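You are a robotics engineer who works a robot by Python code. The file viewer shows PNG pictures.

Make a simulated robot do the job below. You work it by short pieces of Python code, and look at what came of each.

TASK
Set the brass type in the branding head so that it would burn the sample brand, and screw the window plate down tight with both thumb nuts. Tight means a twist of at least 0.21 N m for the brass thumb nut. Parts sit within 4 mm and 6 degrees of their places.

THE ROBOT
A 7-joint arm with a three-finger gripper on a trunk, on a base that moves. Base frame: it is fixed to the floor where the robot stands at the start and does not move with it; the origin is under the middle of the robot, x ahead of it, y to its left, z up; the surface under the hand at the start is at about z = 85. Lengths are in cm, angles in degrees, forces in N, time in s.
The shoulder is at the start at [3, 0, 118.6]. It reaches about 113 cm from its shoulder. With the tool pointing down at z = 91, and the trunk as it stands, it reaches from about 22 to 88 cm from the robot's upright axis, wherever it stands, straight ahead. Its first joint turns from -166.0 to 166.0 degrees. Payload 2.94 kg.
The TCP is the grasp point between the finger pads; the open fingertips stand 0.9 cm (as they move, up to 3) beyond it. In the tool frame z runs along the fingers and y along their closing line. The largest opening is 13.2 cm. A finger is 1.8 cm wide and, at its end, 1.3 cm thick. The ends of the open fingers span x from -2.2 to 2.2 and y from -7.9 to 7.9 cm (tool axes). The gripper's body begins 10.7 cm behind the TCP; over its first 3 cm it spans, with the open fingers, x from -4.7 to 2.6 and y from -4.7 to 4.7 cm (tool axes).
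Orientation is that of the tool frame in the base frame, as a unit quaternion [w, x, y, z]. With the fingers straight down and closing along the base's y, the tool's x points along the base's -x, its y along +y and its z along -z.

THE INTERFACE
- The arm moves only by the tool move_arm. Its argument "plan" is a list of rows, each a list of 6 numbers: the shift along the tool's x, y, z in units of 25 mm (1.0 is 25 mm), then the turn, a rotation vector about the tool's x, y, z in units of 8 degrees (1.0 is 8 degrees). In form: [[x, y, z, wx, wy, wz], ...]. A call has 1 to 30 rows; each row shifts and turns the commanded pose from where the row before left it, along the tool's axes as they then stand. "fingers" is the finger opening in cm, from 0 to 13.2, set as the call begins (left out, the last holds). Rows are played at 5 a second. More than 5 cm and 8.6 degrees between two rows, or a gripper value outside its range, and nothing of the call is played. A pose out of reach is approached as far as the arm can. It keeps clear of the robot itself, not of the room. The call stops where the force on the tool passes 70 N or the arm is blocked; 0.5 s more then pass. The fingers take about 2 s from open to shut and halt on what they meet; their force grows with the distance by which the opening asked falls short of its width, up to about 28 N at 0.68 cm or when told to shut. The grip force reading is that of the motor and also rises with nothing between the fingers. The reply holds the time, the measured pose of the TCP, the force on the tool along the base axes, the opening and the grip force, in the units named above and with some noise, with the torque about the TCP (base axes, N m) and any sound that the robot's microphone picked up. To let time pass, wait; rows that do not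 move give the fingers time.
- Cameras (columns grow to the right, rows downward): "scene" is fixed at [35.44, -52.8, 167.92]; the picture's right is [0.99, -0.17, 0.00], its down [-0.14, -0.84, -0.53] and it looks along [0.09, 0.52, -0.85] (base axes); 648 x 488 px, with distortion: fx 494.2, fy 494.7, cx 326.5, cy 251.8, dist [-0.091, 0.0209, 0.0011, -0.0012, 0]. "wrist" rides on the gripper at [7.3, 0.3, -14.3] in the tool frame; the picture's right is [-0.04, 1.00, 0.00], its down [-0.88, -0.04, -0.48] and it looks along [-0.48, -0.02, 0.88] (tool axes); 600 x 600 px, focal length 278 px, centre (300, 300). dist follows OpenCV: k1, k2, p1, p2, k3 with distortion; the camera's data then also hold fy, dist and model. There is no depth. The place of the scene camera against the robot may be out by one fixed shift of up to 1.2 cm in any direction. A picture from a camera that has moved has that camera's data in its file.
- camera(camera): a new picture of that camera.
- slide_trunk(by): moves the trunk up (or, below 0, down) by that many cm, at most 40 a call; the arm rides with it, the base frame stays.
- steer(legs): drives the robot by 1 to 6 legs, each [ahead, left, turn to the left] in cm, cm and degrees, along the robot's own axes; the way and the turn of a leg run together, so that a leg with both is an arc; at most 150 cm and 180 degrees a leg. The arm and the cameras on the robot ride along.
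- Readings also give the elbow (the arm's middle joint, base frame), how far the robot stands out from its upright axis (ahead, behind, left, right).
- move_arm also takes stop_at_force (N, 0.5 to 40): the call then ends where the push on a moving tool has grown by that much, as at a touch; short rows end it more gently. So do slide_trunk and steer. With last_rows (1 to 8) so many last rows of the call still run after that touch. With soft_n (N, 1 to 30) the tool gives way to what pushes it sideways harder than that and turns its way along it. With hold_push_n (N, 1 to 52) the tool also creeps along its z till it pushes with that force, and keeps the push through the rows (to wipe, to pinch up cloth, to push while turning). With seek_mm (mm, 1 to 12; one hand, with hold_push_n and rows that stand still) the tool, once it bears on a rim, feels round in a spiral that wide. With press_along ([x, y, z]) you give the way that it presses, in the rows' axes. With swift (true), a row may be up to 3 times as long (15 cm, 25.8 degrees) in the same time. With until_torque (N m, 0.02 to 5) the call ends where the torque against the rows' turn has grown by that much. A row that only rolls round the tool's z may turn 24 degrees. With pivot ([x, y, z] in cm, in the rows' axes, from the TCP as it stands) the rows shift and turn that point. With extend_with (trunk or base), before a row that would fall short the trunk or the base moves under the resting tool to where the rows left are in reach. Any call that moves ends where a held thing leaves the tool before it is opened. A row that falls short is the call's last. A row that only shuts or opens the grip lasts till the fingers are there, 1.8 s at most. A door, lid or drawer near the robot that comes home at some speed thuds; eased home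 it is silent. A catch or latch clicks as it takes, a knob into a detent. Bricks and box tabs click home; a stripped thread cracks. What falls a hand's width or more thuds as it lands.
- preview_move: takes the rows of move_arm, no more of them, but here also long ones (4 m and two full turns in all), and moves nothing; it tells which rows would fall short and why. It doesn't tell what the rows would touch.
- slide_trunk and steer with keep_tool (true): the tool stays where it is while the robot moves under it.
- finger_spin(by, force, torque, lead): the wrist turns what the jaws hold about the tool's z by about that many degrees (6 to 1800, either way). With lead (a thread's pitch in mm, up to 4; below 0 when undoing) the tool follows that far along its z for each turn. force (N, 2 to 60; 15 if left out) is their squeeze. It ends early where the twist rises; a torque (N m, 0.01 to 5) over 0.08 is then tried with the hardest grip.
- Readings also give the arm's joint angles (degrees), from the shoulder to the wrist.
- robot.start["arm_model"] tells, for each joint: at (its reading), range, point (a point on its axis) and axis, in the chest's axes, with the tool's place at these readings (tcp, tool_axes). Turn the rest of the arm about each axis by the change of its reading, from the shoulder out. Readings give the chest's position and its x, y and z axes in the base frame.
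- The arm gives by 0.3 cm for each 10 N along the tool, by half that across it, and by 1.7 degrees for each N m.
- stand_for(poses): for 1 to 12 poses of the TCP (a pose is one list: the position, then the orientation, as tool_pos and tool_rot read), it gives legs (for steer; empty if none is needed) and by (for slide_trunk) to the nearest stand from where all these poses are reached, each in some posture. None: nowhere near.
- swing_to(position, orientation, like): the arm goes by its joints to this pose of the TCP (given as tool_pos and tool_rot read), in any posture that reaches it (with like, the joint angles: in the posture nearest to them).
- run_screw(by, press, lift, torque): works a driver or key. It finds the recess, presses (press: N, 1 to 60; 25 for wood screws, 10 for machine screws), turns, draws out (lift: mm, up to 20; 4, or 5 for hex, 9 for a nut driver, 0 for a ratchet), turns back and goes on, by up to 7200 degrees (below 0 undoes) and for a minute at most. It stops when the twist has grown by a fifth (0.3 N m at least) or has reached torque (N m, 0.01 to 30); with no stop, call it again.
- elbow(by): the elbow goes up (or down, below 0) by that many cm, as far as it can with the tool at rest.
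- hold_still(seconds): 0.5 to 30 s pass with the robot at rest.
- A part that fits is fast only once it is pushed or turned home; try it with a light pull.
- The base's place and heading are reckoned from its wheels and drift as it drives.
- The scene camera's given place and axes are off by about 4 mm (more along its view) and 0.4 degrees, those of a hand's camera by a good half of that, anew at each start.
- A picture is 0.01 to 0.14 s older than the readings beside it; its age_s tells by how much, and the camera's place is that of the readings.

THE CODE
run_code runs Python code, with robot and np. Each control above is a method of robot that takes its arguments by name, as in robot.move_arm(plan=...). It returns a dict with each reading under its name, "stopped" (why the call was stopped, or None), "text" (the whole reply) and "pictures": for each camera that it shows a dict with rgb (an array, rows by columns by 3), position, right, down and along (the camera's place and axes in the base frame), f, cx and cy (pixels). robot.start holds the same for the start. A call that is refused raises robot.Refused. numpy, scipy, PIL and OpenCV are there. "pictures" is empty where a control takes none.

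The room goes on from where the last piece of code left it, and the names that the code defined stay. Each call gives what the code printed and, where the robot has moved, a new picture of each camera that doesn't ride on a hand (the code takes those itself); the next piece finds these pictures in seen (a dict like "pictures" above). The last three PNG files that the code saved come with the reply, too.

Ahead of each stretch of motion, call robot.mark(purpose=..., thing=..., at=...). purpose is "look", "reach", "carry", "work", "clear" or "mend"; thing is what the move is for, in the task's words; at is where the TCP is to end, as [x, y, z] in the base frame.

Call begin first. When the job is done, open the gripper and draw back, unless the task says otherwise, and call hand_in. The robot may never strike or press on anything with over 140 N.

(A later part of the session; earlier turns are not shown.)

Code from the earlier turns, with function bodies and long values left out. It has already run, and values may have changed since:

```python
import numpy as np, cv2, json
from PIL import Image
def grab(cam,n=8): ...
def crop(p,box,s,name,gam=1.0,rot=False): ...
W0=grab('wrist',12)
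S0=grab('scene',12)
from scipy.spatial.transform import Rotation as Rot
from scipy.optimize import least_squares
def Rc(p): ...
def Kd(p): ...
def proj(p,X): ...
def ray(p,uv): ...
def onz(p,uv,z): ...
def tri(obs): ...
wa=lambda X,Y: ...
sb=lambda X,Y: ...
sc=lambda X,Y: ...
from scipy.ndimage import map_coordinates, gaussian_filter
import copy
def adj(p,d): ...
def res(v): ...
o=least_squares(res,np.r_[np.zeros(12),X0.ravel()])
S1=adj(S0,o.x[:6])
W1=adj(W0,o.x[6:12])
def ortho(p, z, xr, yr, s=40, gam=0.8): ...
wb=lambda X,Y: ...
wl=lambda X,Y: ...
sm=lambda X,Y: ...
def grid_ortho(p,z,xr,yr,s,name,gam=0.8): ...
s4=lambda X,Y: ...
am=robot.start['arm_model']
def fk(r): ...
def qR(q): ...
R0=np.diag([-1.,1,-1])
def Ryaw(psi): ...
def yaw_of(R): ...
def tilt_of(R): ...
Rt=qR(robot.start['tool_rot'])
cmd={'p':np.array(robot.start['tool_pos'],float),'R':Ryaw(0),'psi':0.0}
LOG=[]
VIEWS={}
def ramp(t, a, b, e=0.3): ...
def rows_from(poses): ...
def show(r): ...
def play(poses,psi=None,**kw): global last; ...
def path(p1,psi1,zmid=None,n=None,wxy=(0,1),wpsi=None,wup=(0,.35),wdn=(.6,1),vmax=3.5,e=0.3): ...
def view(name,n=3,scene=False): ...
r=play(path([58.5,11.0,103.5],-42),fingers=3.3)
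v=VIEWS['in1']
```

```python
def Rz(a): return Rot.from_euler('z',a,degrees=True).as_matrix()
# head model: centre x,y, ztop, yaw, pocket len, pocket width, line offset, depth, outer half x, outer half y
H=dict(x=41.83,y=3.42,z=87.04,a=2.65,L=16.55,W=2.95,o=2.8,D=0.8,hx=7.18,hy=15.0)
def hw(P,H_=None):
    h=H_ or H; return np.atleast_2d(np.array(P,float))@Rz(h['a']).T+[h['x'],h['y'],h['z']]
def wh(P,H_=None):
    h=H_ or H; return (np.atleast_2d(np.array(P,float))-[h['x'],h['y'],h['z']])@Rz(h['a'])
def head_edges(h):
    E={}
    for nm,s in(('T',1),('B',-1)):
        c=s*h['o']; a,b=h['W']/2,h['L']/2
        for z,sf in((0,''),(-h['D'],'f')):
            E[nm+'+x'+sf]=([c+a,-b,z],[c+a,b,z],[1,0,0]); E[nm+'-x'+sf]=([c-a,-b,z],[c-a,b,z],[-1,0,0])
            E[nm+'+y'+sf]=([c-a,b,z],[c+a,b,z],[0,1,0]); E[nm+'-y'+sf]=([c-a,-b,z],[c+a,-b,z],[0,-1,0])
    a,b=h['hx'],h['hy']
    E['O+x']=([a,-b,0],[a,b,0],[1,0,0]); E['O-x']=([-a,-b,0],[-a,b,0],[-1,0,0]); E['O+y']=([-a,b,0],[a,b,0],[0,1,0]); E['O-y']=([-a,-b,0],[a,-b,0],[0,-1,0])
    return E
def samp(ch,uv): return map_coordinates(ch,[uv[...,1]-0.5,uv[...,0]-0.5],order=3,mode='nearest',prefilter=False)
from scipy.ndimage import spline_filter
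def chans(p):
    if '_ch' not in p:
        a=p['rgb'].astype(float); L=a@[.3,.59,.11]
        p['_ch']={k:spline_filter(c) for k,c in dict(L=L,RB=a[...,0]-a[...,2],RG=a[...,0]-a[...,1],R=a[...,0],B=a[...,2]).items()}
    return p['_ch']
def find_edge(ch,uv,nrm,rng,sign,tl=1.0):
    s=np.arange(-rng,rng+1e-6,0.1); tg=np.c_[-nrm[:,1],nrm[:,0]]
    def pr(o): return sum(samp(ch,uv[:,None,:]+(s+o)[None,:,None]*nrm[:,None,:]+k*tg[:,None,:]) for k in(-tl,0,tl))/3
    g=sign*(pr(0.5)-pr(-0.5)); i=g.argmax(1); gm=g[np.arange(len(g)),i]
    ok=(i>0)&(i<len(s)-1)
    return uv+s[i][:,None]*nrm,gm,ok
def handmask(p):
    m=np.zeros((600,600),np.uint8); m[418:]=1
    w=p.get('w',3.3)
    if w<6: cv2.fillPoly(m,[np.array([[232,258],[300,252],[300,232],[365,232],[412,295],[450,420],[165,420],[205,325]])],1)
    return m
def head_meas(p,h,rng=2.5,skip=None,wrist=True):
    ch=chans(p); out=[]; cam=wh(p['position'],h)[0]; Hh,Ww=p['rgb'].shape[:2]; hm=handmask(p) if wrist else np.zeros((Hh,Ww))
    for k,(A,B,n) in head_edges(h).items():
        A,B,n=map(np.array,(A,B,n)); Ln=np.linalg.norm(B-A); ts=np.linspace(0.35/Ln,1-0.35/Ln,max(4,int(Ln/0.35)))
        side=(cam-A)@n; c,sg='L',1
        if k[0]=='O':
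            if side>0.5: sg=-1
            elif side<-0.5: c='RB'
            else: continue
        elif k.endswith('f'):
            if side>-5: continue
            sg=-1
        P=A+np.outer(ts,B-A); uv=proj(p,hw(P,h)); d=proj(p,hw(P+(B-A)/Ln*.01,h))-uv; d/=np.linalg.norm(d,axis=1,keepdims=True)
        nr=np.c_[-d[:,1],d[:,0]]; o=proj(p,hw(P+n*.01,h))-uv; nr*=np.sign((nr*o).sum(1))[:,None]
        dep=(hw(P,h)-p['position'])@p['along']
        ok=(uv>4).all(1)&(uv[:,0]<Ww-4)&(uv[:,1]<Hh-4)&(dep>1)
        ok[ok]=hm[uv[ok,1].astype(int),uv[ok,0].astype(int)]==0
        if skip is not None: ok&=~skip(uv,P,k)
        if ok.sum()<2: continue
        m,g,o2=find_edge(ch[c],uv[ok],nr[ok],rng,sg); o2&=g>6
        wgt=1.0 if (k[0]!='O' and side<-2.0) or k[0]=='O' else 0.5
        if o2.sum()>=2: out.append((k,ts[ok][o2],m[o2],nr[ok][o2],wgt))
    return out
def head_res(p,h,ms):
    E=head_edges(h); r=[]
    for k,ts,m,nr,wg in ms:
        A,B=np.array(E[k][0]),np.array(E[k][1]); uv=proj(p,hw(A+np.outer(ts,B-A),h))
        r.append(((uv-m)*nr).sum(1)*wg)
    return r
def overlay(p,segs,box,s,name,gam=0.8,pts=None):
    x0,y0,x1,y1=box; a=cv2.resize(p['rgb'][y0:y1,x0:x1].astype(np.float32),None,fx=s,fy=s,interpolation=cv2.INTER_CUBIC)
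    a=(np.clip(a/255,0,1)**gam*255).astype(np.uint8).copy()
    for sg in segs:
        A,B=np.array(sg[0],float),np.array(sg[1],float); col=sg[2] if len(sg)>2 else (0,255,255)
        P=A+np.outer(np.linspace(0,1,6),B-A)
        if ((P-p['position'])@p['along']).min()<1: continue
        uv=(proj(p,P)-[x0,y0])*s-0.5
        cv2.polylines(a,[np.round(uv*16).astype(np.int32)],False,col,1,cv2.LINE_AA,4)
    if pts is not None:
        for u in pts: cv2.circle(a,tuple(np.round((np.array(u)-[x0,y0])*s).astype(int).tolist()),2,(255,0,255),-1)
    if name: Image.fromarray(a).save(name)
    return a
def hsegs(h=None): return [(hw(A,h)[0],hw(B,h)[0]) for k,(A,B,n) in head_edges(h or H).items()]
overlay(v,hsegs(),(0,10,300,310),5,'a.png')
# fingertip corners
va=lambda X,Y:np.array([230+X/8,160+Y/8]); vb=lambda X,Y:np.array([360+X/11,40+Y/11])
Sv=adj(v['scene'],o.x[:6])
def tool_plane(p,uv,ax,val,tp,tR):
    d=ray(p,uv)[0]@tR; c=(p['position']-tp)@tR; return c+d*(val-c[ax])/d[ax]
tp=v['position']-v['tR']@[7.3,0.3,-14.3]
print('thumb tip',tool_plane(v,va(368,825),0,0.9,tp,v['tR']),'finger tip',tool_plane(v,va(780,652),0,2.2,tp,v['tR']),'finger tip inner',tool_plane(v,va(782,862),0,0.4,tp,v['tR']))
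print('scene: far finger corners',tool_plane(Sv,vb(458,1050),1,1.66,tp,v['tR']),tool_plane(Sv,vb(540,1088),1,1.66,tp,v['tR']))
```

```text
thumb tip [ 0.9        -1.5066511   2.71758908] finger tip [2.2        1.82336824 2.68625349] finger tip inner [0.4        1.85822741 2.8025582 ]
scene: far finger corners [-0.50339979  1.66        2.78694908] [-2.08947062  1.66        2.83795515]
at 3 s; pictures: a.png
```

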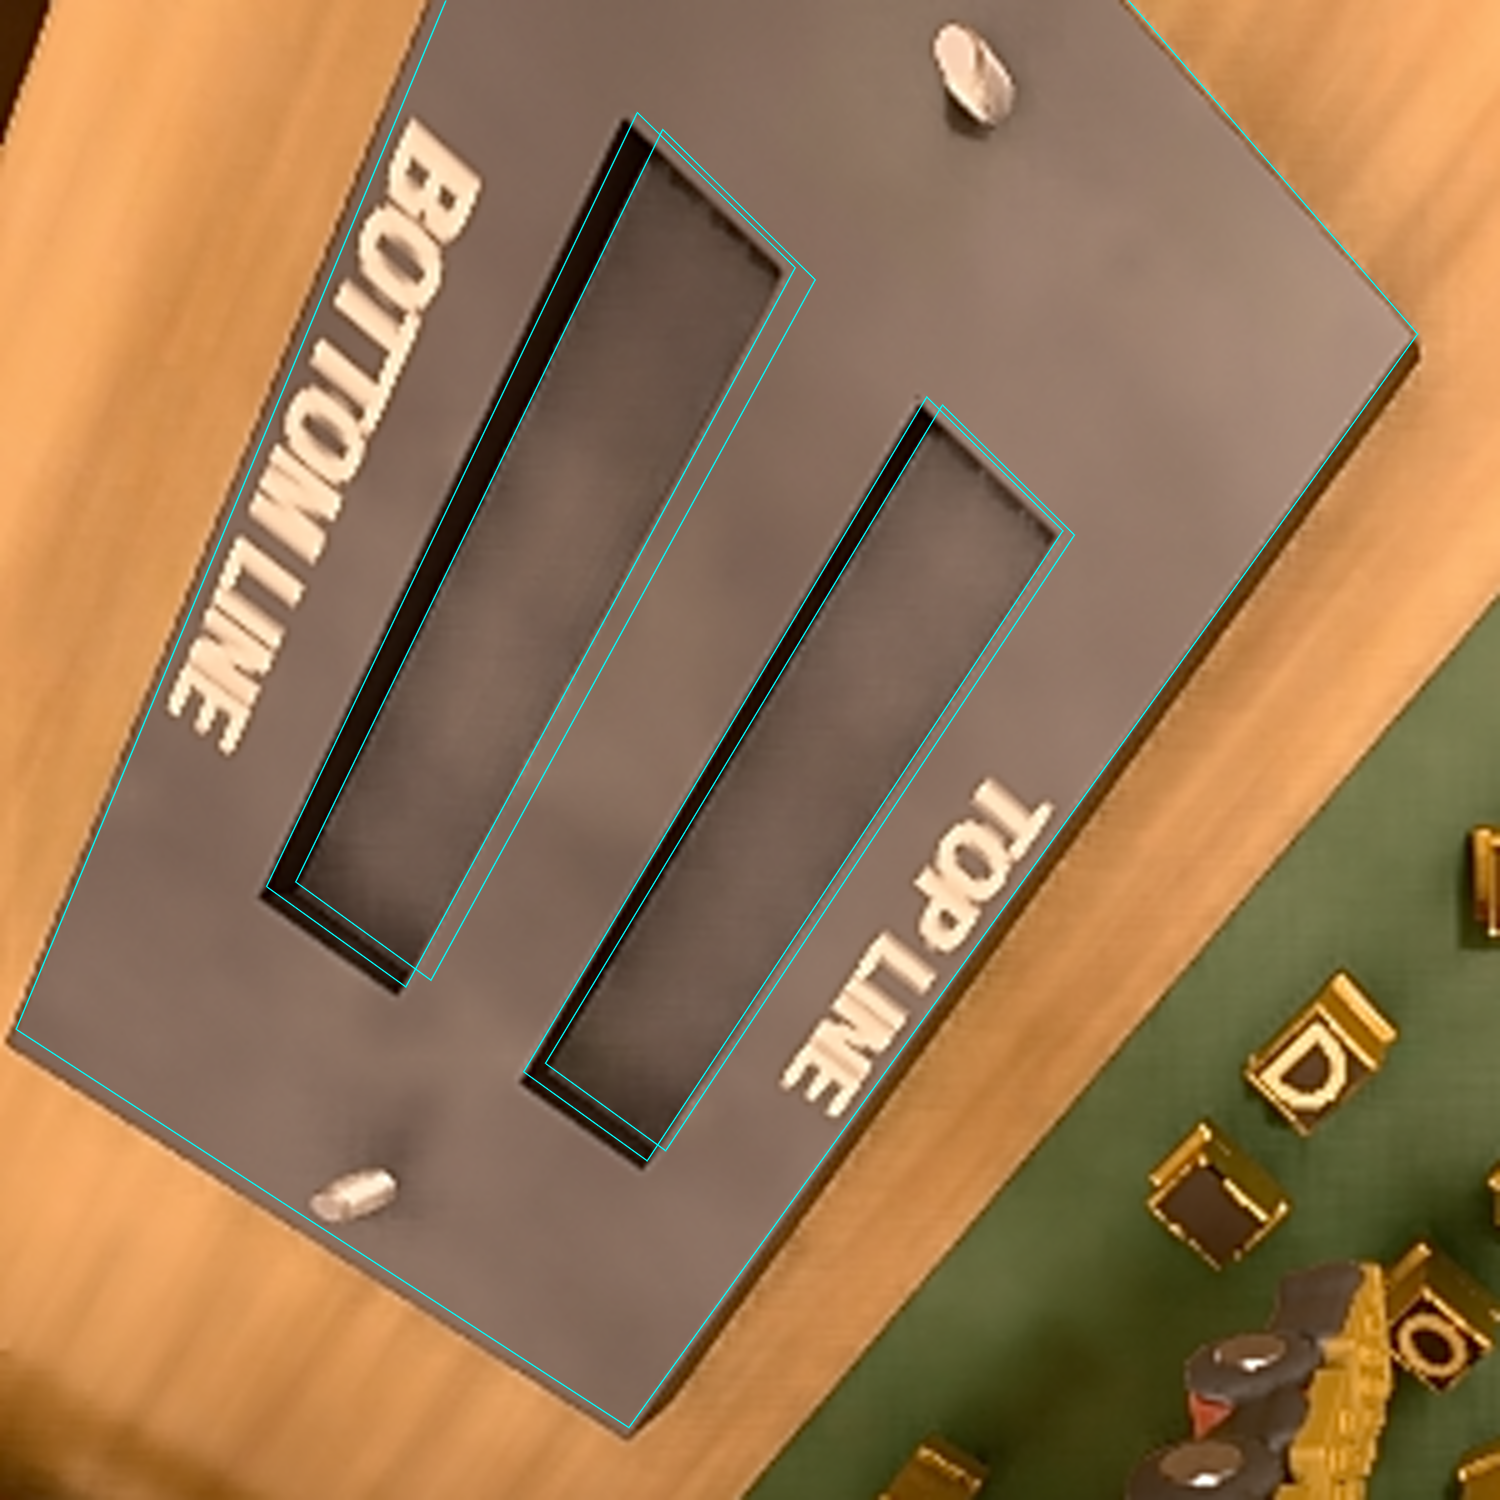

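```python
r=play(path([62.15,15.85,93.2],-80,wxy=(0,0.85)))
v=view('in2',4,True)
crop(v,(0,0,600,600),2,'a.png',0.8)
crop(v,(230,180,390,340),9,'b.png',0.8)
print(v['position'], v['tR'].T@(v['position']-v['tp']), v['position']-Ryaw(-80)@[7.3,0.3,-14.3]-cmd['p'])
```

```text
t 4.6 pos [62.05, 15.7, 93.26] err [-0.1  -0.15  0.06] yaw -79.77 tilt [-0.07 -0.09] F [-0.5, -0.7, -0.3] T [-0.01, -0.01, 0.01] w 3.32 gf 0.0 stop None
    ["joints allow a turn about the tool's z of: [70.0, -260.0]"]
[ 61.17  23.04 107.73] [  7.36104965   0.41501573 -14.48011084] [-0.00781063 -0.05119105  0.23      ]
at 5 s; pictures: scene, a.png, b.png
```

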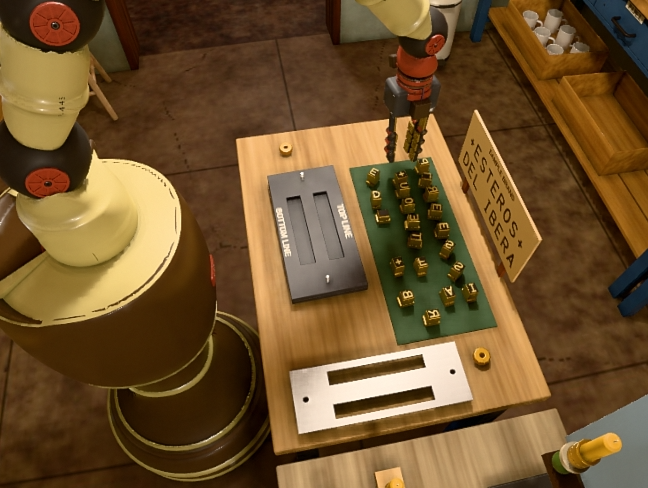

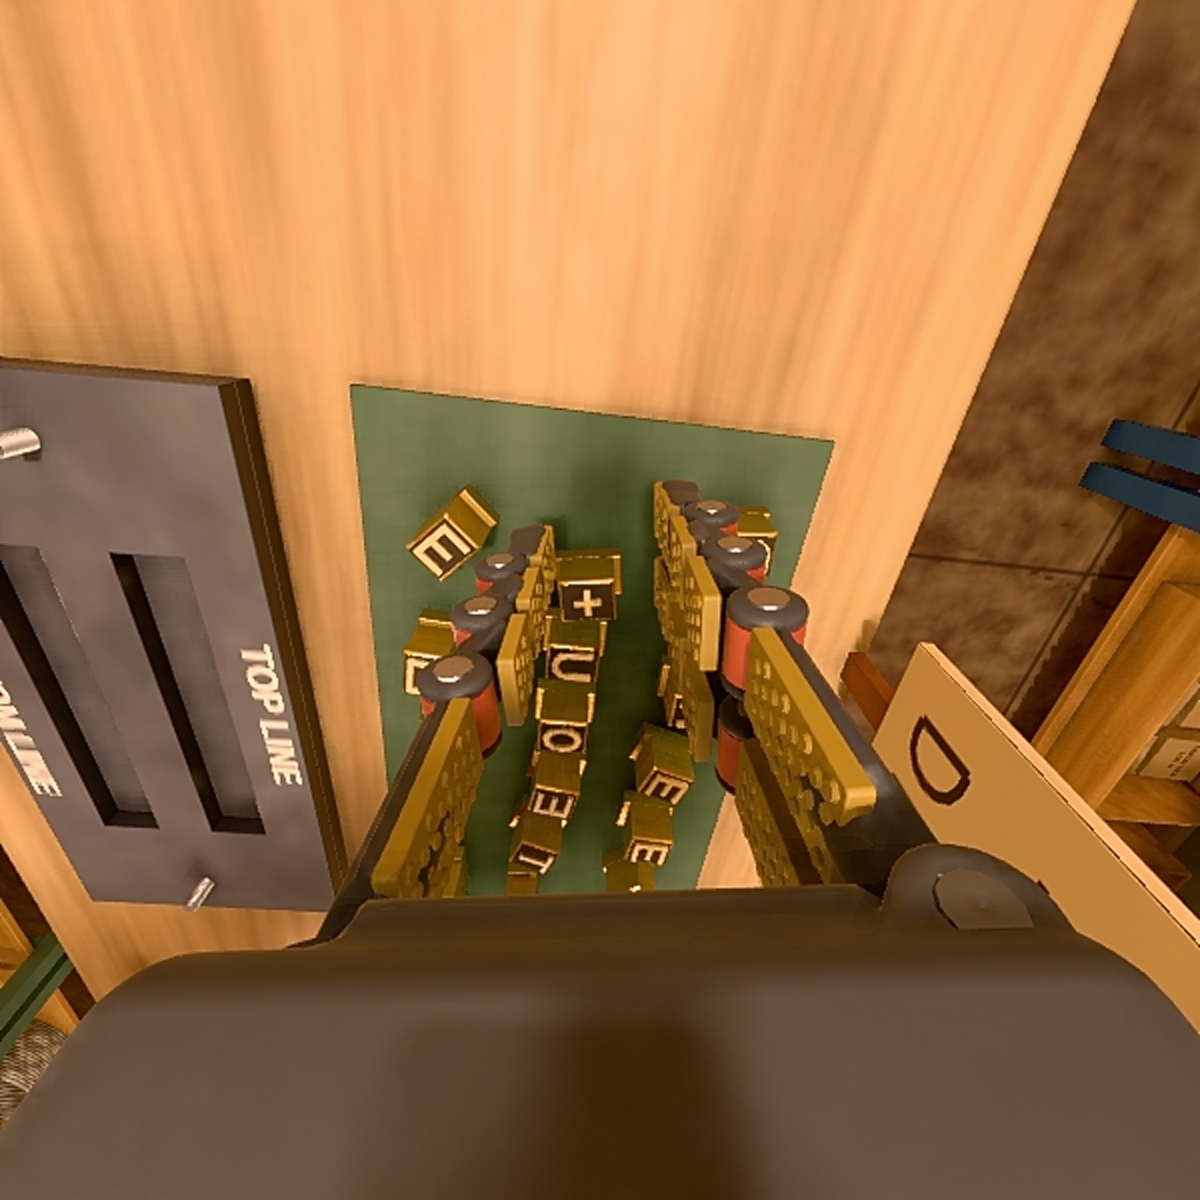

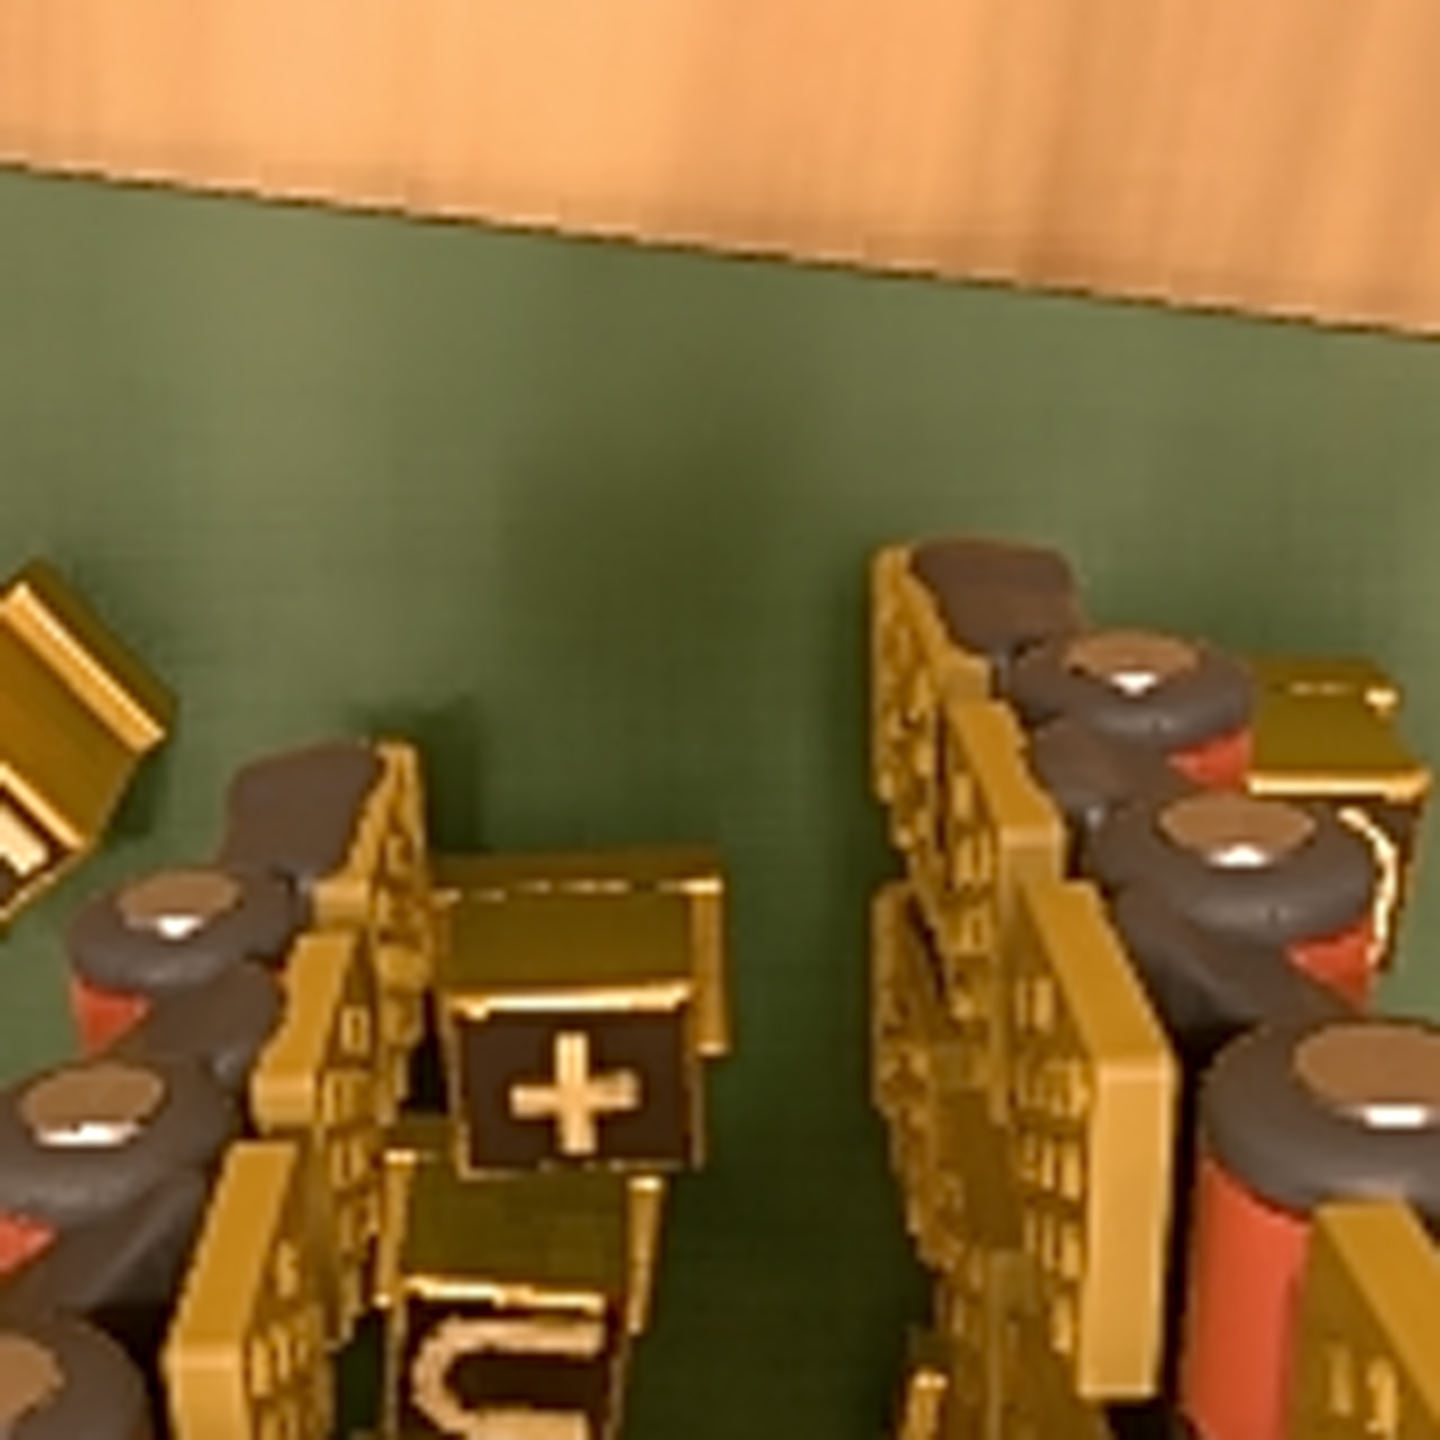

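```python
MAT=dict(x=61.6,y=-1.8,z=85.1,a=1.1,hx=9.3,hy=21.0)
def mat_edges(m):
    a,b=m['hx'],m['hy']
    return {'+x':([a,-b,0],[a,b,0],[1,0,0]),'-x':([-a,-b,0],[-a,b,0],[-1,0,0]),'+y':([-a,b,0],[a,b,0],[0,1,0]),'-y':([-a,-b,0],[a,-b,0],[0,-1,0])}
def gen_meas(p,h,E,c,sg,rng,gmin,wrist=True,step=0.7,mask=None):
    ch=chans(p); out=[]; Hh,Ww=p['rgb'].shape[:2]; hm=handmask(p) if wrist else np.zeros((Hh,Ww))
    if mask is not None: hm=mask
    for k,(A,B,n) in E.items():
        A,B,n=map(np.array,(A,B,n)); Ln=np.linalg.norm(B-A); ts=np.linspace(0.35/Ln,1-0.35/Ln,max(4,int(Ln/step)))
        P=A+np.outer(ts,B-A); uv=proj(p,hw(P,h)); d=proj(p,hw(P+(B-A)/Ln*.01,h))-uv; d/=np.linalg.norm(d,axis=1,keepdims=True)
        nr=np.c_[-d[:,1],d[:,0]]; o=proj(p,hw(P+n*.01,h))-uv; nr*=np.sign((nr*o).sum(1))[:,None]
        ok=(uv>4).all(1)&(uv[:,0]<Ww-4)&(uv[:,1]<Hh-4)&((hw(P,h)-p['position'])@p['along']>1)
        ok[ok]=hm[uv[ok,1].astype(int),uv[ok,0].astype(int)]==0
        if ok.sum()<2: continue
        m,g,o2=find_edge(ch[c],uv[ok],nr[ok],rng,sg); o2&=g>gmin
        if o2.sum()>=2: out.append((k,ts[ok][o2],m[o2],nr[ok][o2],1.0))
    return out
def gen_res(p,h,E,ms):
    r=[]
    for k,ts,m,nr,wg in ms:
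        A,B=np.array(E[k][0]),np.array(E[k][1]); r.append(((proj(p,hw(A+np.outer(ts,B-A),h))-m)*nr).sum(1)*wg)
    return r
print(onz(S1,s4(845,268),85.0),onz(S1,s4(1108,945),85.0),onz(S1,s4(519,313),85.0),onz(S1,s4(709,1021),85.0))
CT=np.array([7.3,0.3,-14.3])
RCT=np.mean([VIEWS[k]['tR'].T@Rc(VIEWS[k]) for k in VIEWS],0); U,_,Vt=np.linalg.svd(RCT); RCT=U@Vt
for k in VIEWS: print(k,np.round(Rot.from_matrix(VIEWS[k]['tR'].T@Rc(VIEWS[k])@RCT.T).as_rotvec(degrees=True),3))
def wcam(p,he,d=np.zeros(6)):
    # he: hand-eye correction in tool axes; d: per-view correction in base axes
    Rt=Rc(p)@RCT.T; q=dict(p)
    R=Rot.from_rotvec(np.radians(d[3:6])).as_matrix()@Rt@Rot.from_rotvec(np.radians(he[3:6])).as_matrix()@RCT
    q['position']=p['position']+Rt@he[:3]+d[:3]; q['right'],q['down'],q['along']=R.T
    if len(he)>6: q['f']=p['f']*(1+he[6]/100)
    return q
for p in list(VIEWS.values())+[S0]: chans(p)
```

```text
[[71.0357431  19.45886412 85.        ]] [[ 71.65618689 -22.55865575  85.        ]] [[52.12604149 19.07774768 85.        ]] [[ 52.71164031 -22.98401275  85.        ]]
start [-0.074  0.082 -0.072]
in1 [-0.021  0.018  0.015]
in2 [ 0.095 -0.1    0.057]
at 5 s; pictures: none, as the robot has not moved
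```

```python
MAT=dict(x=61.88,y=-1.75,z=85.0,a=0.85,hx=9.46,hy=21.0)
HE=np.zeros(7); SC=o.x[:6].copy(); DV={k:np.zeros(6) for k in VIEWS}
w2=lambda X,Y:np.array([230+X/9,180+Y/9])
PTS={'+1':{'start':wb(1158,621),'in1':va(1027,479),'in2':w2(575,1096),'S':sm(352,103)},
     'O':{'start':wb(524,616),'in1':va(453,955),'in2':np.array([562.5,739])/2,'S':sm(432,405)},
     '+2':{'start':wl(864,310),'S':sm(346,893),'in1':np.array([355,637])/2}}
hk=['x','y','z','a','L','W','o','D','hx','hy']; mk=['x','y','z','a','hx','hy']
def bundle(names,rng,sp=0.05,sr=0.08,verbose=True):
    global H,MAT,HE,SC
    cams={k:wcam(VIEWS[k],HE,DV.setdefault(k,np.zeros(6))) for k in names}; cams['S']=adj(S0,SC)
    hm={k:head_meas(c,H,rng,wrist=k!='S',skip=c.get('skip')) for k,c in cams.items()}
    mm={k:gen_meas(c,MAT,mat_edges(MAT),'R',1,rng,25,wrist=k!='S') for k,c in cams.items()}
    pk=list(PTS); X0=np.array([tri([(cams[k],u) for k,u in PTS[n].items()])[0] for n in pk])
    def un(v):
        return dict(zip(hk,v[:10])),dict(zip(mk,v[10:16])),v[16:23],v[23:29],v[29:29+6*len(names)].reshape(-1,6),v[29+6*len(names):].reshape(-1,3)
    def res(v,det=False):
        h,m,he,sc_,dv,X=un(v); cs={k:wcam(VIEWS[k],he,d) for k,d in zip(names,dv)}; cs['S']=adj(S0,sc_); r=[]; D={}
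        for k,c in cs.items():
            a=head_res(c,h,hm[k]); b=gen_res(c,m,mat_edges(m),mm[k])
            D[k]=[(e[0],len(x),round(float(np.median(x)),2)) for e,x in zip(hm[k]+mm[k],a+b)] if det else None
            r+=[x/0.3*min(1,np.sqrt(6/len(x))) for x in a+b]
        for n,x in zip(pk,X):
            for k,u in PTS[n].items():
                e=proj(cs[k],x)[0]-u; r.append(e/0.4)
                if det: D[n+k]=np.round(e,2)
        r+=[he[:3]/0.22,he[3:6]/0.22,he[6:]/0.1,sc_[:3]/0.8,sc_[3:]/0.4,(dv[:,:3]/sp).ravel(),(dv[:,3:]/sr).ravel()]
        return D if det else np.concatenate(r)
    v0=np.r_[[H[k] for k in hk],[MAT[k] for k in mk],HE,SC,np.ravel([DV[k] for k in names]),X0.ravel()]
    s=least_squares(res,v0,loss='soft_l1',f_scale=1.0,x_scale='jac')
    h,m,HE,SC,dv,X=un(s.x); H={k:float(x) for k,x in h.items()}; MAT={k:float(x) for k,x in m.items()}
    for k,d in zip(names,dv): DV[k]=d
    if verbose:
        sd=np.sqrt(np.diag(np.linalg.inv(s.jac.T@s.jac)))
        print('H',{k:round(x,3) for k,x in H.items()},np.round(sd[:10],3)); print('MAT',{k:round(x,3) for k,x in MAT.items()}); print('HE',np.round(HE,3),np.round(sd[16:23],3),'SC',np.round(SC,2))
        for k in names: print(k,np.round(DV[k],3))
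        print(np.round(X,2))
        if verbose>1:
            for k,x in res(s.x,True).items(): print(k,x)
bundle(list(VIEWS),4,verbose=0); bundle(list(VIEWS),2,verbose=0); bundle(list(VIEWS),1.5,verbose=2)
```

```text
H {'x': 41.945, 'y': 3.333, 'z': 87.431, 'a': 2.875, 'L': 16.418, 'W': 2.924, 'o': 2.784, 'D': 1.034, 'hx': 7.159, 'hy': 14.927} [0.113 0.108 0.257 0.207 0.068 0.015 0.012 0.009 0.03  0.062]
MAT {'x': 61.905, 'y': -1.812, 'z': 85.362, 'a': 1.174, 'hx': 9.49, 'hy': 20.949}
HE [ 0.037 -0.199  0.006 -0.198 -0.109  0.06  -0.035] [0.097 0.093 0.213 0.071 0.071 0.202 0.102] SC [-0.31  0.61  0.06 -0.21 -0.05  0.26]
start [-0.008  0.002  0.023 -0.038 -0.086  0.024]
in1 [ 0.015 -0.027 -0.075  0.046 -0.005 -0.047]
in2 [-0.005  0.022  0.022  0.028 -0.017  0.01 ]
[[61.66 15.   91.11]
 [61.68  5.51 88.8 ]
 [56.05 -8.09 88.85]]
start [('T+x', 46, -0.19), ('T-x', 46, -0.2), ('T+y', 8, -0.1), ('T-y', 8, 0.1), ('T+yf', 8, 0.2), ('T-yf', 8, -0.1), ('B+x', 46, -0.25), ('B-x', 46, 0.0), ('B+y', 8, -0.1), ('B-y', 8, 0.1), ('B-xf', 46, 0.1), ('B+yf', 8, 0.1), ('B-yf', 8, -0.1), ('O+x', 85, -0.08), ('O-x', 77, -0.09), ('O+y', 40, -0.11), ('O-y', 40, -0.1), ('+x', 50, -0.0), ('-x', 59, -0.02), ('+y', 27, 0.02), ('-y', 21, 0.11)]
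in1 [('T+x', 46, -0.2), ('T-x', 46, 0.11), ('T+y', 8, 0.0), ('T-y', 8, 0.01), ('T-xf', 46, 0.1), ('T-yf', 8, -0.04), ('B+x', 46, -0.15), ('B-x', 46, 0.1), ('B+y', 8, -0.0), ('B-y', 8, -0.0), ('B-xf', 46, -0.0), ('B-yf', 7, 0.0), ('O+x', 85, 0.32), ('O-x', 62, -0.1), ('O+y', 19, -0.11), ('O-y', 40, 0.0), ('+x', 6, -0.0), ('-x', 59, 0.11), ('+y', 27, 0.1), ('-y', 15, -0.05)]
in2 [('T+x', 46, -0.05), ('T-x', 46, 0.16), ('T+y', 8, -0.07), ('T-y', 8, 0.01), ('T-xf', 45, 0.01), ('T-yf', 7, -0.08), ('B+x', 42, 0.15), ('B-x', 34, 0.19), ('B+y', 3, -0.09), ('B-y', 8, 0.1), ('B-xf', 41, -0.1), ('B-yf', 6, 0.0), ('O+x', 66, 0.01), ('O-x', 17, -0.11), ('O+y', 19, 0.11), ('+x', 7, -0.0), ('-x', 23, -0.09), ('+y', 27, -0.04)]
S [('T+x', 46, -0.32), ('T-x', 46, -0.3), ('T+y', 8, 0.01), ('T-y', 8, -0.25), ('T+xf', 45, 0.38), ('T+yf', 8, -0.04), ('B+x', 46, -0.35), ('B-x', 46, -0.32), ('B+y', 8, 0.01), ('B-y', 8, -0.2), ('B+xf', 46, 0.6), ('B+yf', 8, 0.01), ('O+x', 85, -0.11), ('O-x', 64, 0.28), ('O+y', 40, 0.01), ('O-y', 40, 0.15), ('+x', 59, 0.02), ('-x', 59, -0.01), ('+y', 27, -0.08), ('-y', 26, 0.01)]
+1start [-0.05  2.99]
+1in1 [-3.75  6.23]
+1in2 [ -0.16 -15.03]
+1S [-0.09 -4.5 ]
Ostart [-0.    0.11]
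Oin1 [ 0.08 -0.25]
Oin2 [0.04 0.15]
OS [-0.11  0.18]
+2start [ 0.11 -0.42]
+2S [-0.24  0.05]
+2in1 [0.2  1.12]
at 5 s; pictures: none, as the robot has not moved
```

```python
ims=[]
for p in (S0,VIEWS['in1']['scene'],VIEWS['in2']['scene']):
    crop(p,(360,135,450,235),6,'t.png',0.8); ims.append(np.array(Image.open('t.png')))
Image.fromarray(np.hstack(ims)).save('a.png')
import os; os.remove('t.png')
d=np.abs(VIEWS['in2']['scene']['rgb']-S0['rgb']).mean(2)
Image.fromarray(np.clip(d*4,0,255).astype(np.uint8)).resize((1296,976)).save('b.png')
c=wcam(VIEWS['in2'],HE,DV['in2']); print(onz(c,PTS['+1']['in2'],88.8))
print(LOG[-1]['text'])
```

```text
[[61.93467264 12.58931201 88.8       ]]
time_s: 4.6
tool_pos: [62.05, 15.7, 93.26]
tool_rot: [0.0, 0.641, 0.767, -0.001]
contact_force: [-0.5, -0.7, -0.3]
ft_torque: [-0.01, -0.01, 0.01]
gripper_width: 3.32
gripper_force: 0.0
joint angles: [-14.8, 25.9, 27.2, 85.6, -0.1, 41.1, 94.7]
elbow: [32.36, 7.73, 148.79]
joints allow a turn about the tool's z of: [70.0, -260.0]
trunk travel left (down, up): [-25.0, 29.0]
robot x, y, heading: [0.23, -0.23, -0.1]
stands out: [68.2, 27.0, 27.6, 27.0]
chest position: [0.58, 0.2, 118.5]
chest axes: [[1.0, 0.0, -0.0052], [0.0, 1.0, -0.0021], [0.0052, 0.0021, 1.0]]
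at 5 s; pictures: a.png, b.png
```

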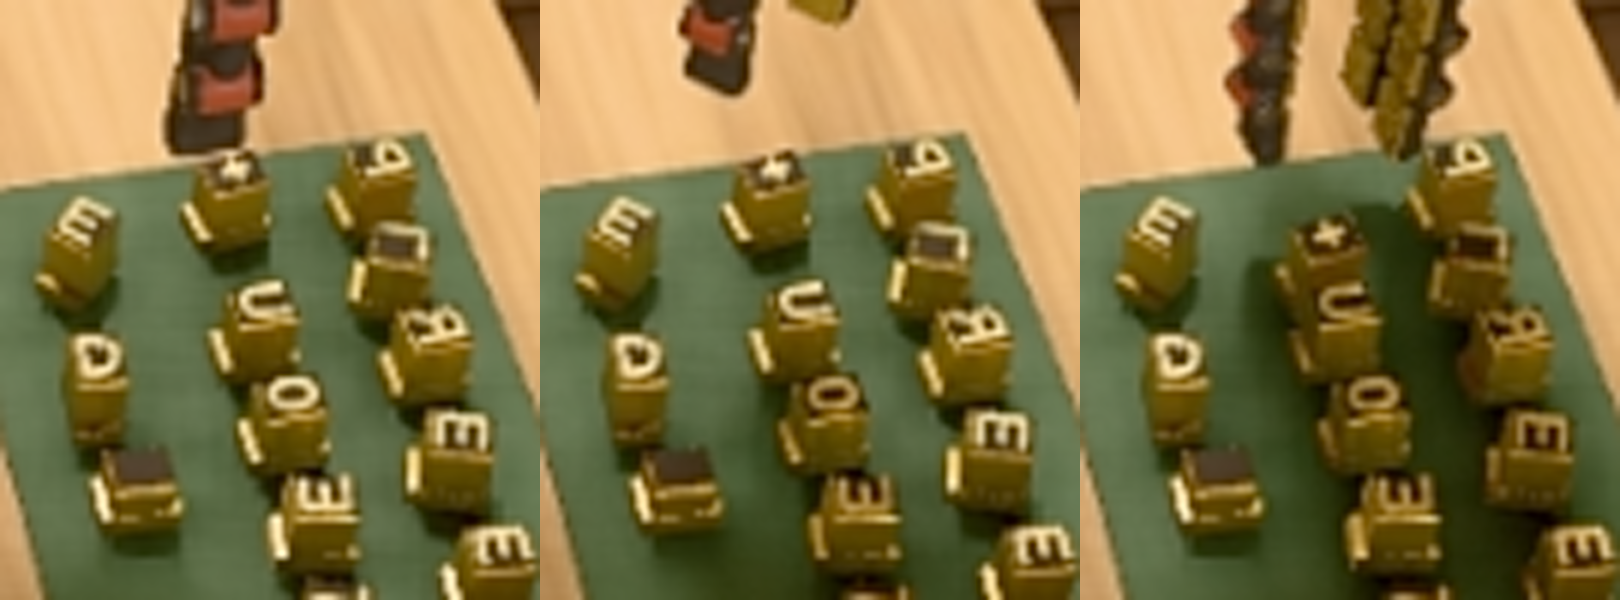

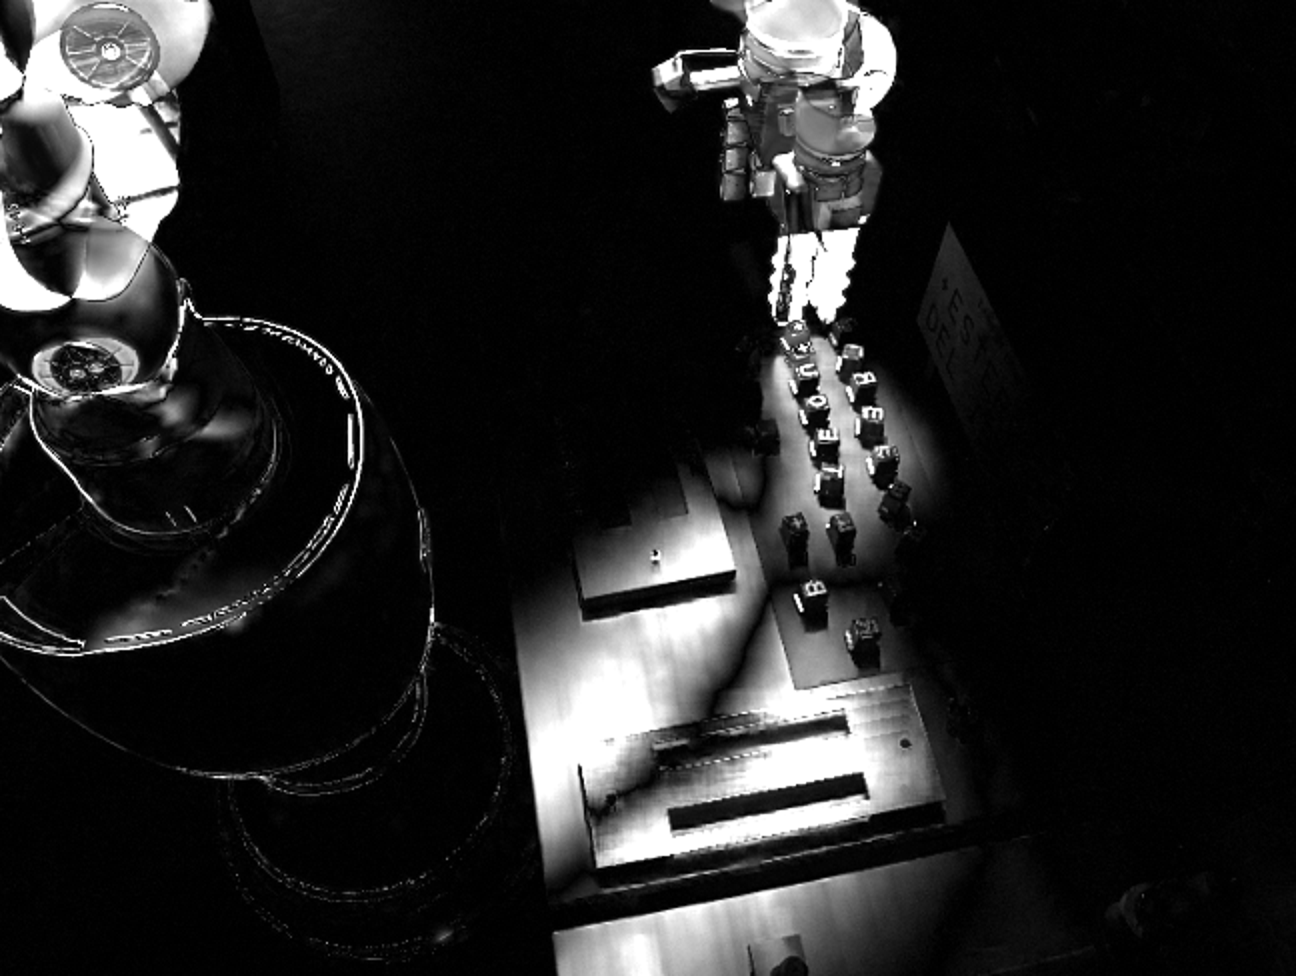

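```python
del PTS['+1']['in2']; del PTS['+2']['in1']
bundle(list(VIEWS),1.5,verbose=1)
TY=dict(w=0.9,lb=1.1,lf=1.4,hf=0.95,hb=3.3,fi=0.13)   # half width, half body length, half foot length, foot height, body height, field inset
PC={'+1':[61.95,12.6,10],'P':[67.4,15.4,3],'L':[67.1,11.4,155],'R1':[67.3,7.6,1],'E1':[66.9,3.1,163],'E2':[66.8,-1.6,176],'S1':[66.6,-5.9,45],'S2':[66.9,-10.9,38],'I':[68.1,-15.8,95],'A':[63.7,-15.8,-84],
'U':[61.7,9.6,2],'O':[61.68,5.5,0],'E3':[61.7,1.2,-5],'T':[61.0,-2.9,-17],'F':[60.5,-8.7,-84],'R2':[59.7,-19.4,0],'E4':[56.1,14.1,-132],'D':[55.5,8.2,-90],'_':[56,4.0,0],'+2':[56.05,-8.1,98],'B':[56.2,-15.1,5]}
HB={'_':-0.5}
def boxes(nm,T=None):
    T=T or TY; hb=T['hb']+(T.get('db',HB['_']) if nm=='_' else 0)
    return [(T['lf'],T['w'],0,T['hf']),(T['lb'],T['w'],T['hf'],hb)]
def bcorn(b): return np.array([[sx*b[0],sy*b[1],z] for sx in(-1,1) for sy in(-1,1) for z in b[2:]])
BE=[(i,j) for i in range(8) for j in range(i+1,8) if bin(i^j).count('1')==1]
def tpose(pc,z=None): return (np.array([pc[0],pc[1],MAT['z'] if z is None else z]),Rz(pc[2]))
def tsegs(nm,pose,col=(0,255,255),T=None):
    t,R=pose; return [(R@bcorn(b)[i]+t,R@bcorn(b)[j]+t,col) for b in boxes(nm,T) for i,j in BE]
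def hulls(p,nm,pose,T=None):
    t,R=pose; return [cv2.convexHull(proj(p,bcorn(b)@R.T+t).astype(np.float32)) for b in boxes(nm,T)]
def sdist(hs,u): return max(cv2.pointPolygonTest(h,(float(u[0]),float(u[1])),True) for h in hs)
def fingermask(p):
    m=np.zeros((600,600),np.uint8); m[440:]=1
    if p['w']>10:
        cv2.fillPoly(m,[np.array([[196,275],[198,310],[130,420],[30,420],[130,295],[165,277]]),np.array([[412,243],[405,320],[470,420],[600,420],[600,310],[450,243]])],1)
    else:
        d=(3.32-p['w'])*7.6
        cv2.fillPoly(m,[np.array([[254+d,260],[278+d,260],[279+d,290],[262+d,365],[236+d,445],[150,445],[205+d,330]]).round().astype(np.int32),
                        np.array([[325-d,238],[352-d,238],[408-d,300],[490,445],[362-d,445],[325-d,310]]).round().astype(np.int32)],1)
    return m
def type_meas(p,nm,pose,others=(),rng=2.0,mask=None,sil=True,field=True,T=None):
    T=T or TY; ch=chans(p); t,R=pose; hs=hulls(p,nm,pose,T); oh=[h for n2,ps in others for h in hulls(p,n2,ps,T)]
    d0=np.linalg.norm(t-p['position']); ohf=[h for n2,ps in others if np.linalg.norm(ps[0]-p['position'])<d0 for h in hulls(p,n2,ps,T)]
    Hh,Ww=p['rgb'].shape[:2]; out=[]
    def free(u,hh,mg): 
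        if not(4<u[0]<Ww-4 and 4<u[1]<Hh-4): return False
        if mask is not None and mask[int(u[1]),int(u[0])]: return False
        return not hh or sdist(hh,u)<-mg
    if sil:
      for bi,b in enumerate(boxes(nm,T)):
        C=bcorn(b)@R.T+t; U=proj(p,C)
        for i,j in BE:
            Ln=np.linalg.norm(U[j]-U[i])
            if Ln<5: continue
            d=(U[j]-U[i])/Ln; nr=np.array([-d[1],d[0]]); mid=(U[i]+U[j])/2
            if sdist([hs[bi]],mid)>0.2: continue
            if (mid-U.mean(0))@nr<0: nr=-nr
            ts=np.linspace(2.2/Ln,1-2.2/Ln,max(2,int(Ln/2))); uv=proj(p,C[i]+np.outer(ts,C[j]-C[i]))
            ok=np.array([sdist(hs,u+nr*1.5)<-1.2 and free(u,oh,2.5) for u in uv])
            if ok.sum()==0: continue
            N=np.tile(nr,(ok.sum(),1)); m,g,o2=find_edge(ch['RG'],uv[ok],N,rng,-1,0.7); o2&=g>5
            if o2.any(): out.append((('s',bi,i,j),ts[ok][o2],m[o2],N[o2],1.0))
    if field:
        C=fcorn(nm,T)@R.T+t; U=proj(p,C)
        for i in range(4):
            j=(i+1)%4; Ln=np.linalg.norm(U[j]-U[i]); d=(U[j]-U[i])/Ln; nr=np.array([-d[1],d[0]])
            if ((U[i]+U[j])/2-U.mean(0))@nr<0: nr=-nr
            if Ln<5: continue
            ts=np.linspace(1.8/Ln,1-1.8/Ln,max(2,int(Ln/1.5))); uv=proj(p,C[i]+np.outer(ts,C[j]-C[i]))
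            ok=np.array([free(u,ohf,1.5) for u in uv])
            if ok.sum()==0: continue
            N=np.tile(nr,(ok.sum(),1)); m,g,o2=find_edge(ch['R'],uv[ok],N,min(rng,1.6),1,0.7); o2&=g>12
            o2&=(samp(ch['L'],m-N*1.2)<85)&(samp(ch['L'],m-N*2.0)<100)
            if o2.any(): out.append((('f',0,i,j),ts[ok][o2],m[o2],N[o2],1.0))
    return out
def fcorn(nm,T):
    a,b,z=T['lb']-T['fi'],T['w']-T['fi'],boxes(nm,T)[1][3]
    return np.array([[a,b,z],[-a,b,z],[-a,-b,z],[a,-b,z]])
def type_res(p,nm,pose,ms,T=None):
    T=T or TY; t,R=pose
    if not ms: return np.zeros(0)
    Cs={('s',0):bcorn(boxes(nm,T)[0]),('s',1):bcorn(boxes(nm,T)[1]),('f',0):fcorn(nm,T)}
    P=np.vstack([Cs[k[:2]][k[2]]+np.outer(ts,Cs[k[:2]][k[3]]-Cs[k[:2]][k[2]]) for k,ts,m,n,w in ms])
    return ((proj(p,P@R.T+t)-np.vstack([e[2] for e in ms]))*np.vstack([e[3] for e in ms])).sum(1)
CAM=lambda k: wcam(VIEWS[k],HE,DV.get(k,np.zeros(6)))
def others(nm,pcs=None): return [(k,tpose(x)) for k,x in (pcs or PC).items() if k!=nm and np.hypot(x[0]-PC[nm][0],x[1]-PC[nm][1])<9]
def fit_piece(nm,cams,its=(3,2,1.5),verbose=True):
    for rng in its:
        ms=[type_meas(c,nm,tpose(PC[nm]),others(nm),rng,fingermask(c) if 'w' in c else None) for c in cams]
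        x0=np.array(PC[nm],float)
        f=lambda x:np.concatenate([type_res(c,nm,tpose(x),m)/0.3 for c,m in zip(cams,ms)]+[(x-x0)/[.5,.5,10]])
        s=least_squares(f,x0,loss='soft_l1'); PC[nm]=list(s.x)
    if verbose: print(nm,np.round(s.x,2),len(s.fun),'mad px %.2f'%(np.median(abs(s.fun))*0.3))
    return ms
Sc=adj(S0,SC)
for nm in PC:
    fit_piece(nm,[CAM('in2')] if nm=='+1' else [CAM('start'),CAM('in1'),CAM('in2'),Sc])
overlay(CAM('in1'),[s for nm in PC for s in tsegs(nm,tpose(PC[nm]))],(220,165,410,295),8,'a.png')
```

```text
H {'x': 41.952, 'y': 3.335, 'z': 87.414, 'a': 2.877, 'L': 16.423, 'W': 2.925, 'o': 2.785, 'D': 1.034, 'hx': 7.162, 'hy': 14.933} [0.113 0.108 0.258 0.206 0.068 0.015 0.012 0.009 0.03  0.062]
MAT {'x': 61.922, 'y': -1.816, 'z': 85.341, 'a': 1.178, 'hx': 9.495, 'hy': 20.959}
HE [ 0.035 -0.18   0.01  -0.188 -0.106  0.06  -0.031] [0.097 0.093 0.213 0.072 0.074 0.201 0.1  ] SC [-0.26  0.6   0.12 -0.22 -0.02  0.26]
start [-0.007  0.003  0.024 -0.052 -0.095  0.033]
in1 [ 0.012 -0.028 -0.077  0.043 -0.014 -0.044]
in2 [-0.003  0.021  0.022  0.042 -0.019  0.001]
[[62.13 15.62 88.93]
 [61.69  5.51 88.78]
 [56.11 -8.11 88.86]]
+1 [61.96 12.57 11.63] 105 mad px 0.20
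P [67.56 15.36  5.37] 131 mad px 0.28
L [ 67.26  11.41 156.19] 68 mad px 0.26
R1 [67.41  7.66  1.37] 72 mad px 0.22
E1 [ 66.92   3.03 163.37] 133 mad px 0.29
E2 [ 66.94  -1.69 176.11] 109 mad px 0.27
S1 [66.74 -5.99 43.24] 64 mad px 0.27
S2 [ 67.05 -10.93  39.95] 53 mad px 0.38
I [ 68.31 -15.61  95.94] 38 mad px 0.20
A [ 63.96 -15.62 -84.96] 40 mad px 0.30
U [61.7   9.53  2.37] 149 mad px 0.32
O [61.67  5.46  1.93] 143 mad px 0.28
E3 [61.71  1.3  -5.3 ] 103 mad px 0.28
T [ 61.07  -2.98 -18.32] 118 mad px 0.22
F [ 60.62  -8.83 -86.16] 86 mad px 0.36
R2 [ 59.81 -19.51  -3.51] 116 mad px 0.48
E4 [  56.32   14.08 -133.04] 205 mad px 0.25
D [ 55.59   8.11 -91.13] 137 mad px 0.39
_ [56.13  3.96 -0.5 ] 194 mad px 0.34
+2 [56.16 -8.15 96.81] 164 mad px 0.25
B [ 56.12 -15.03   2.42] 125 mad px 0.46
at 5 s; pictures: a.png
```

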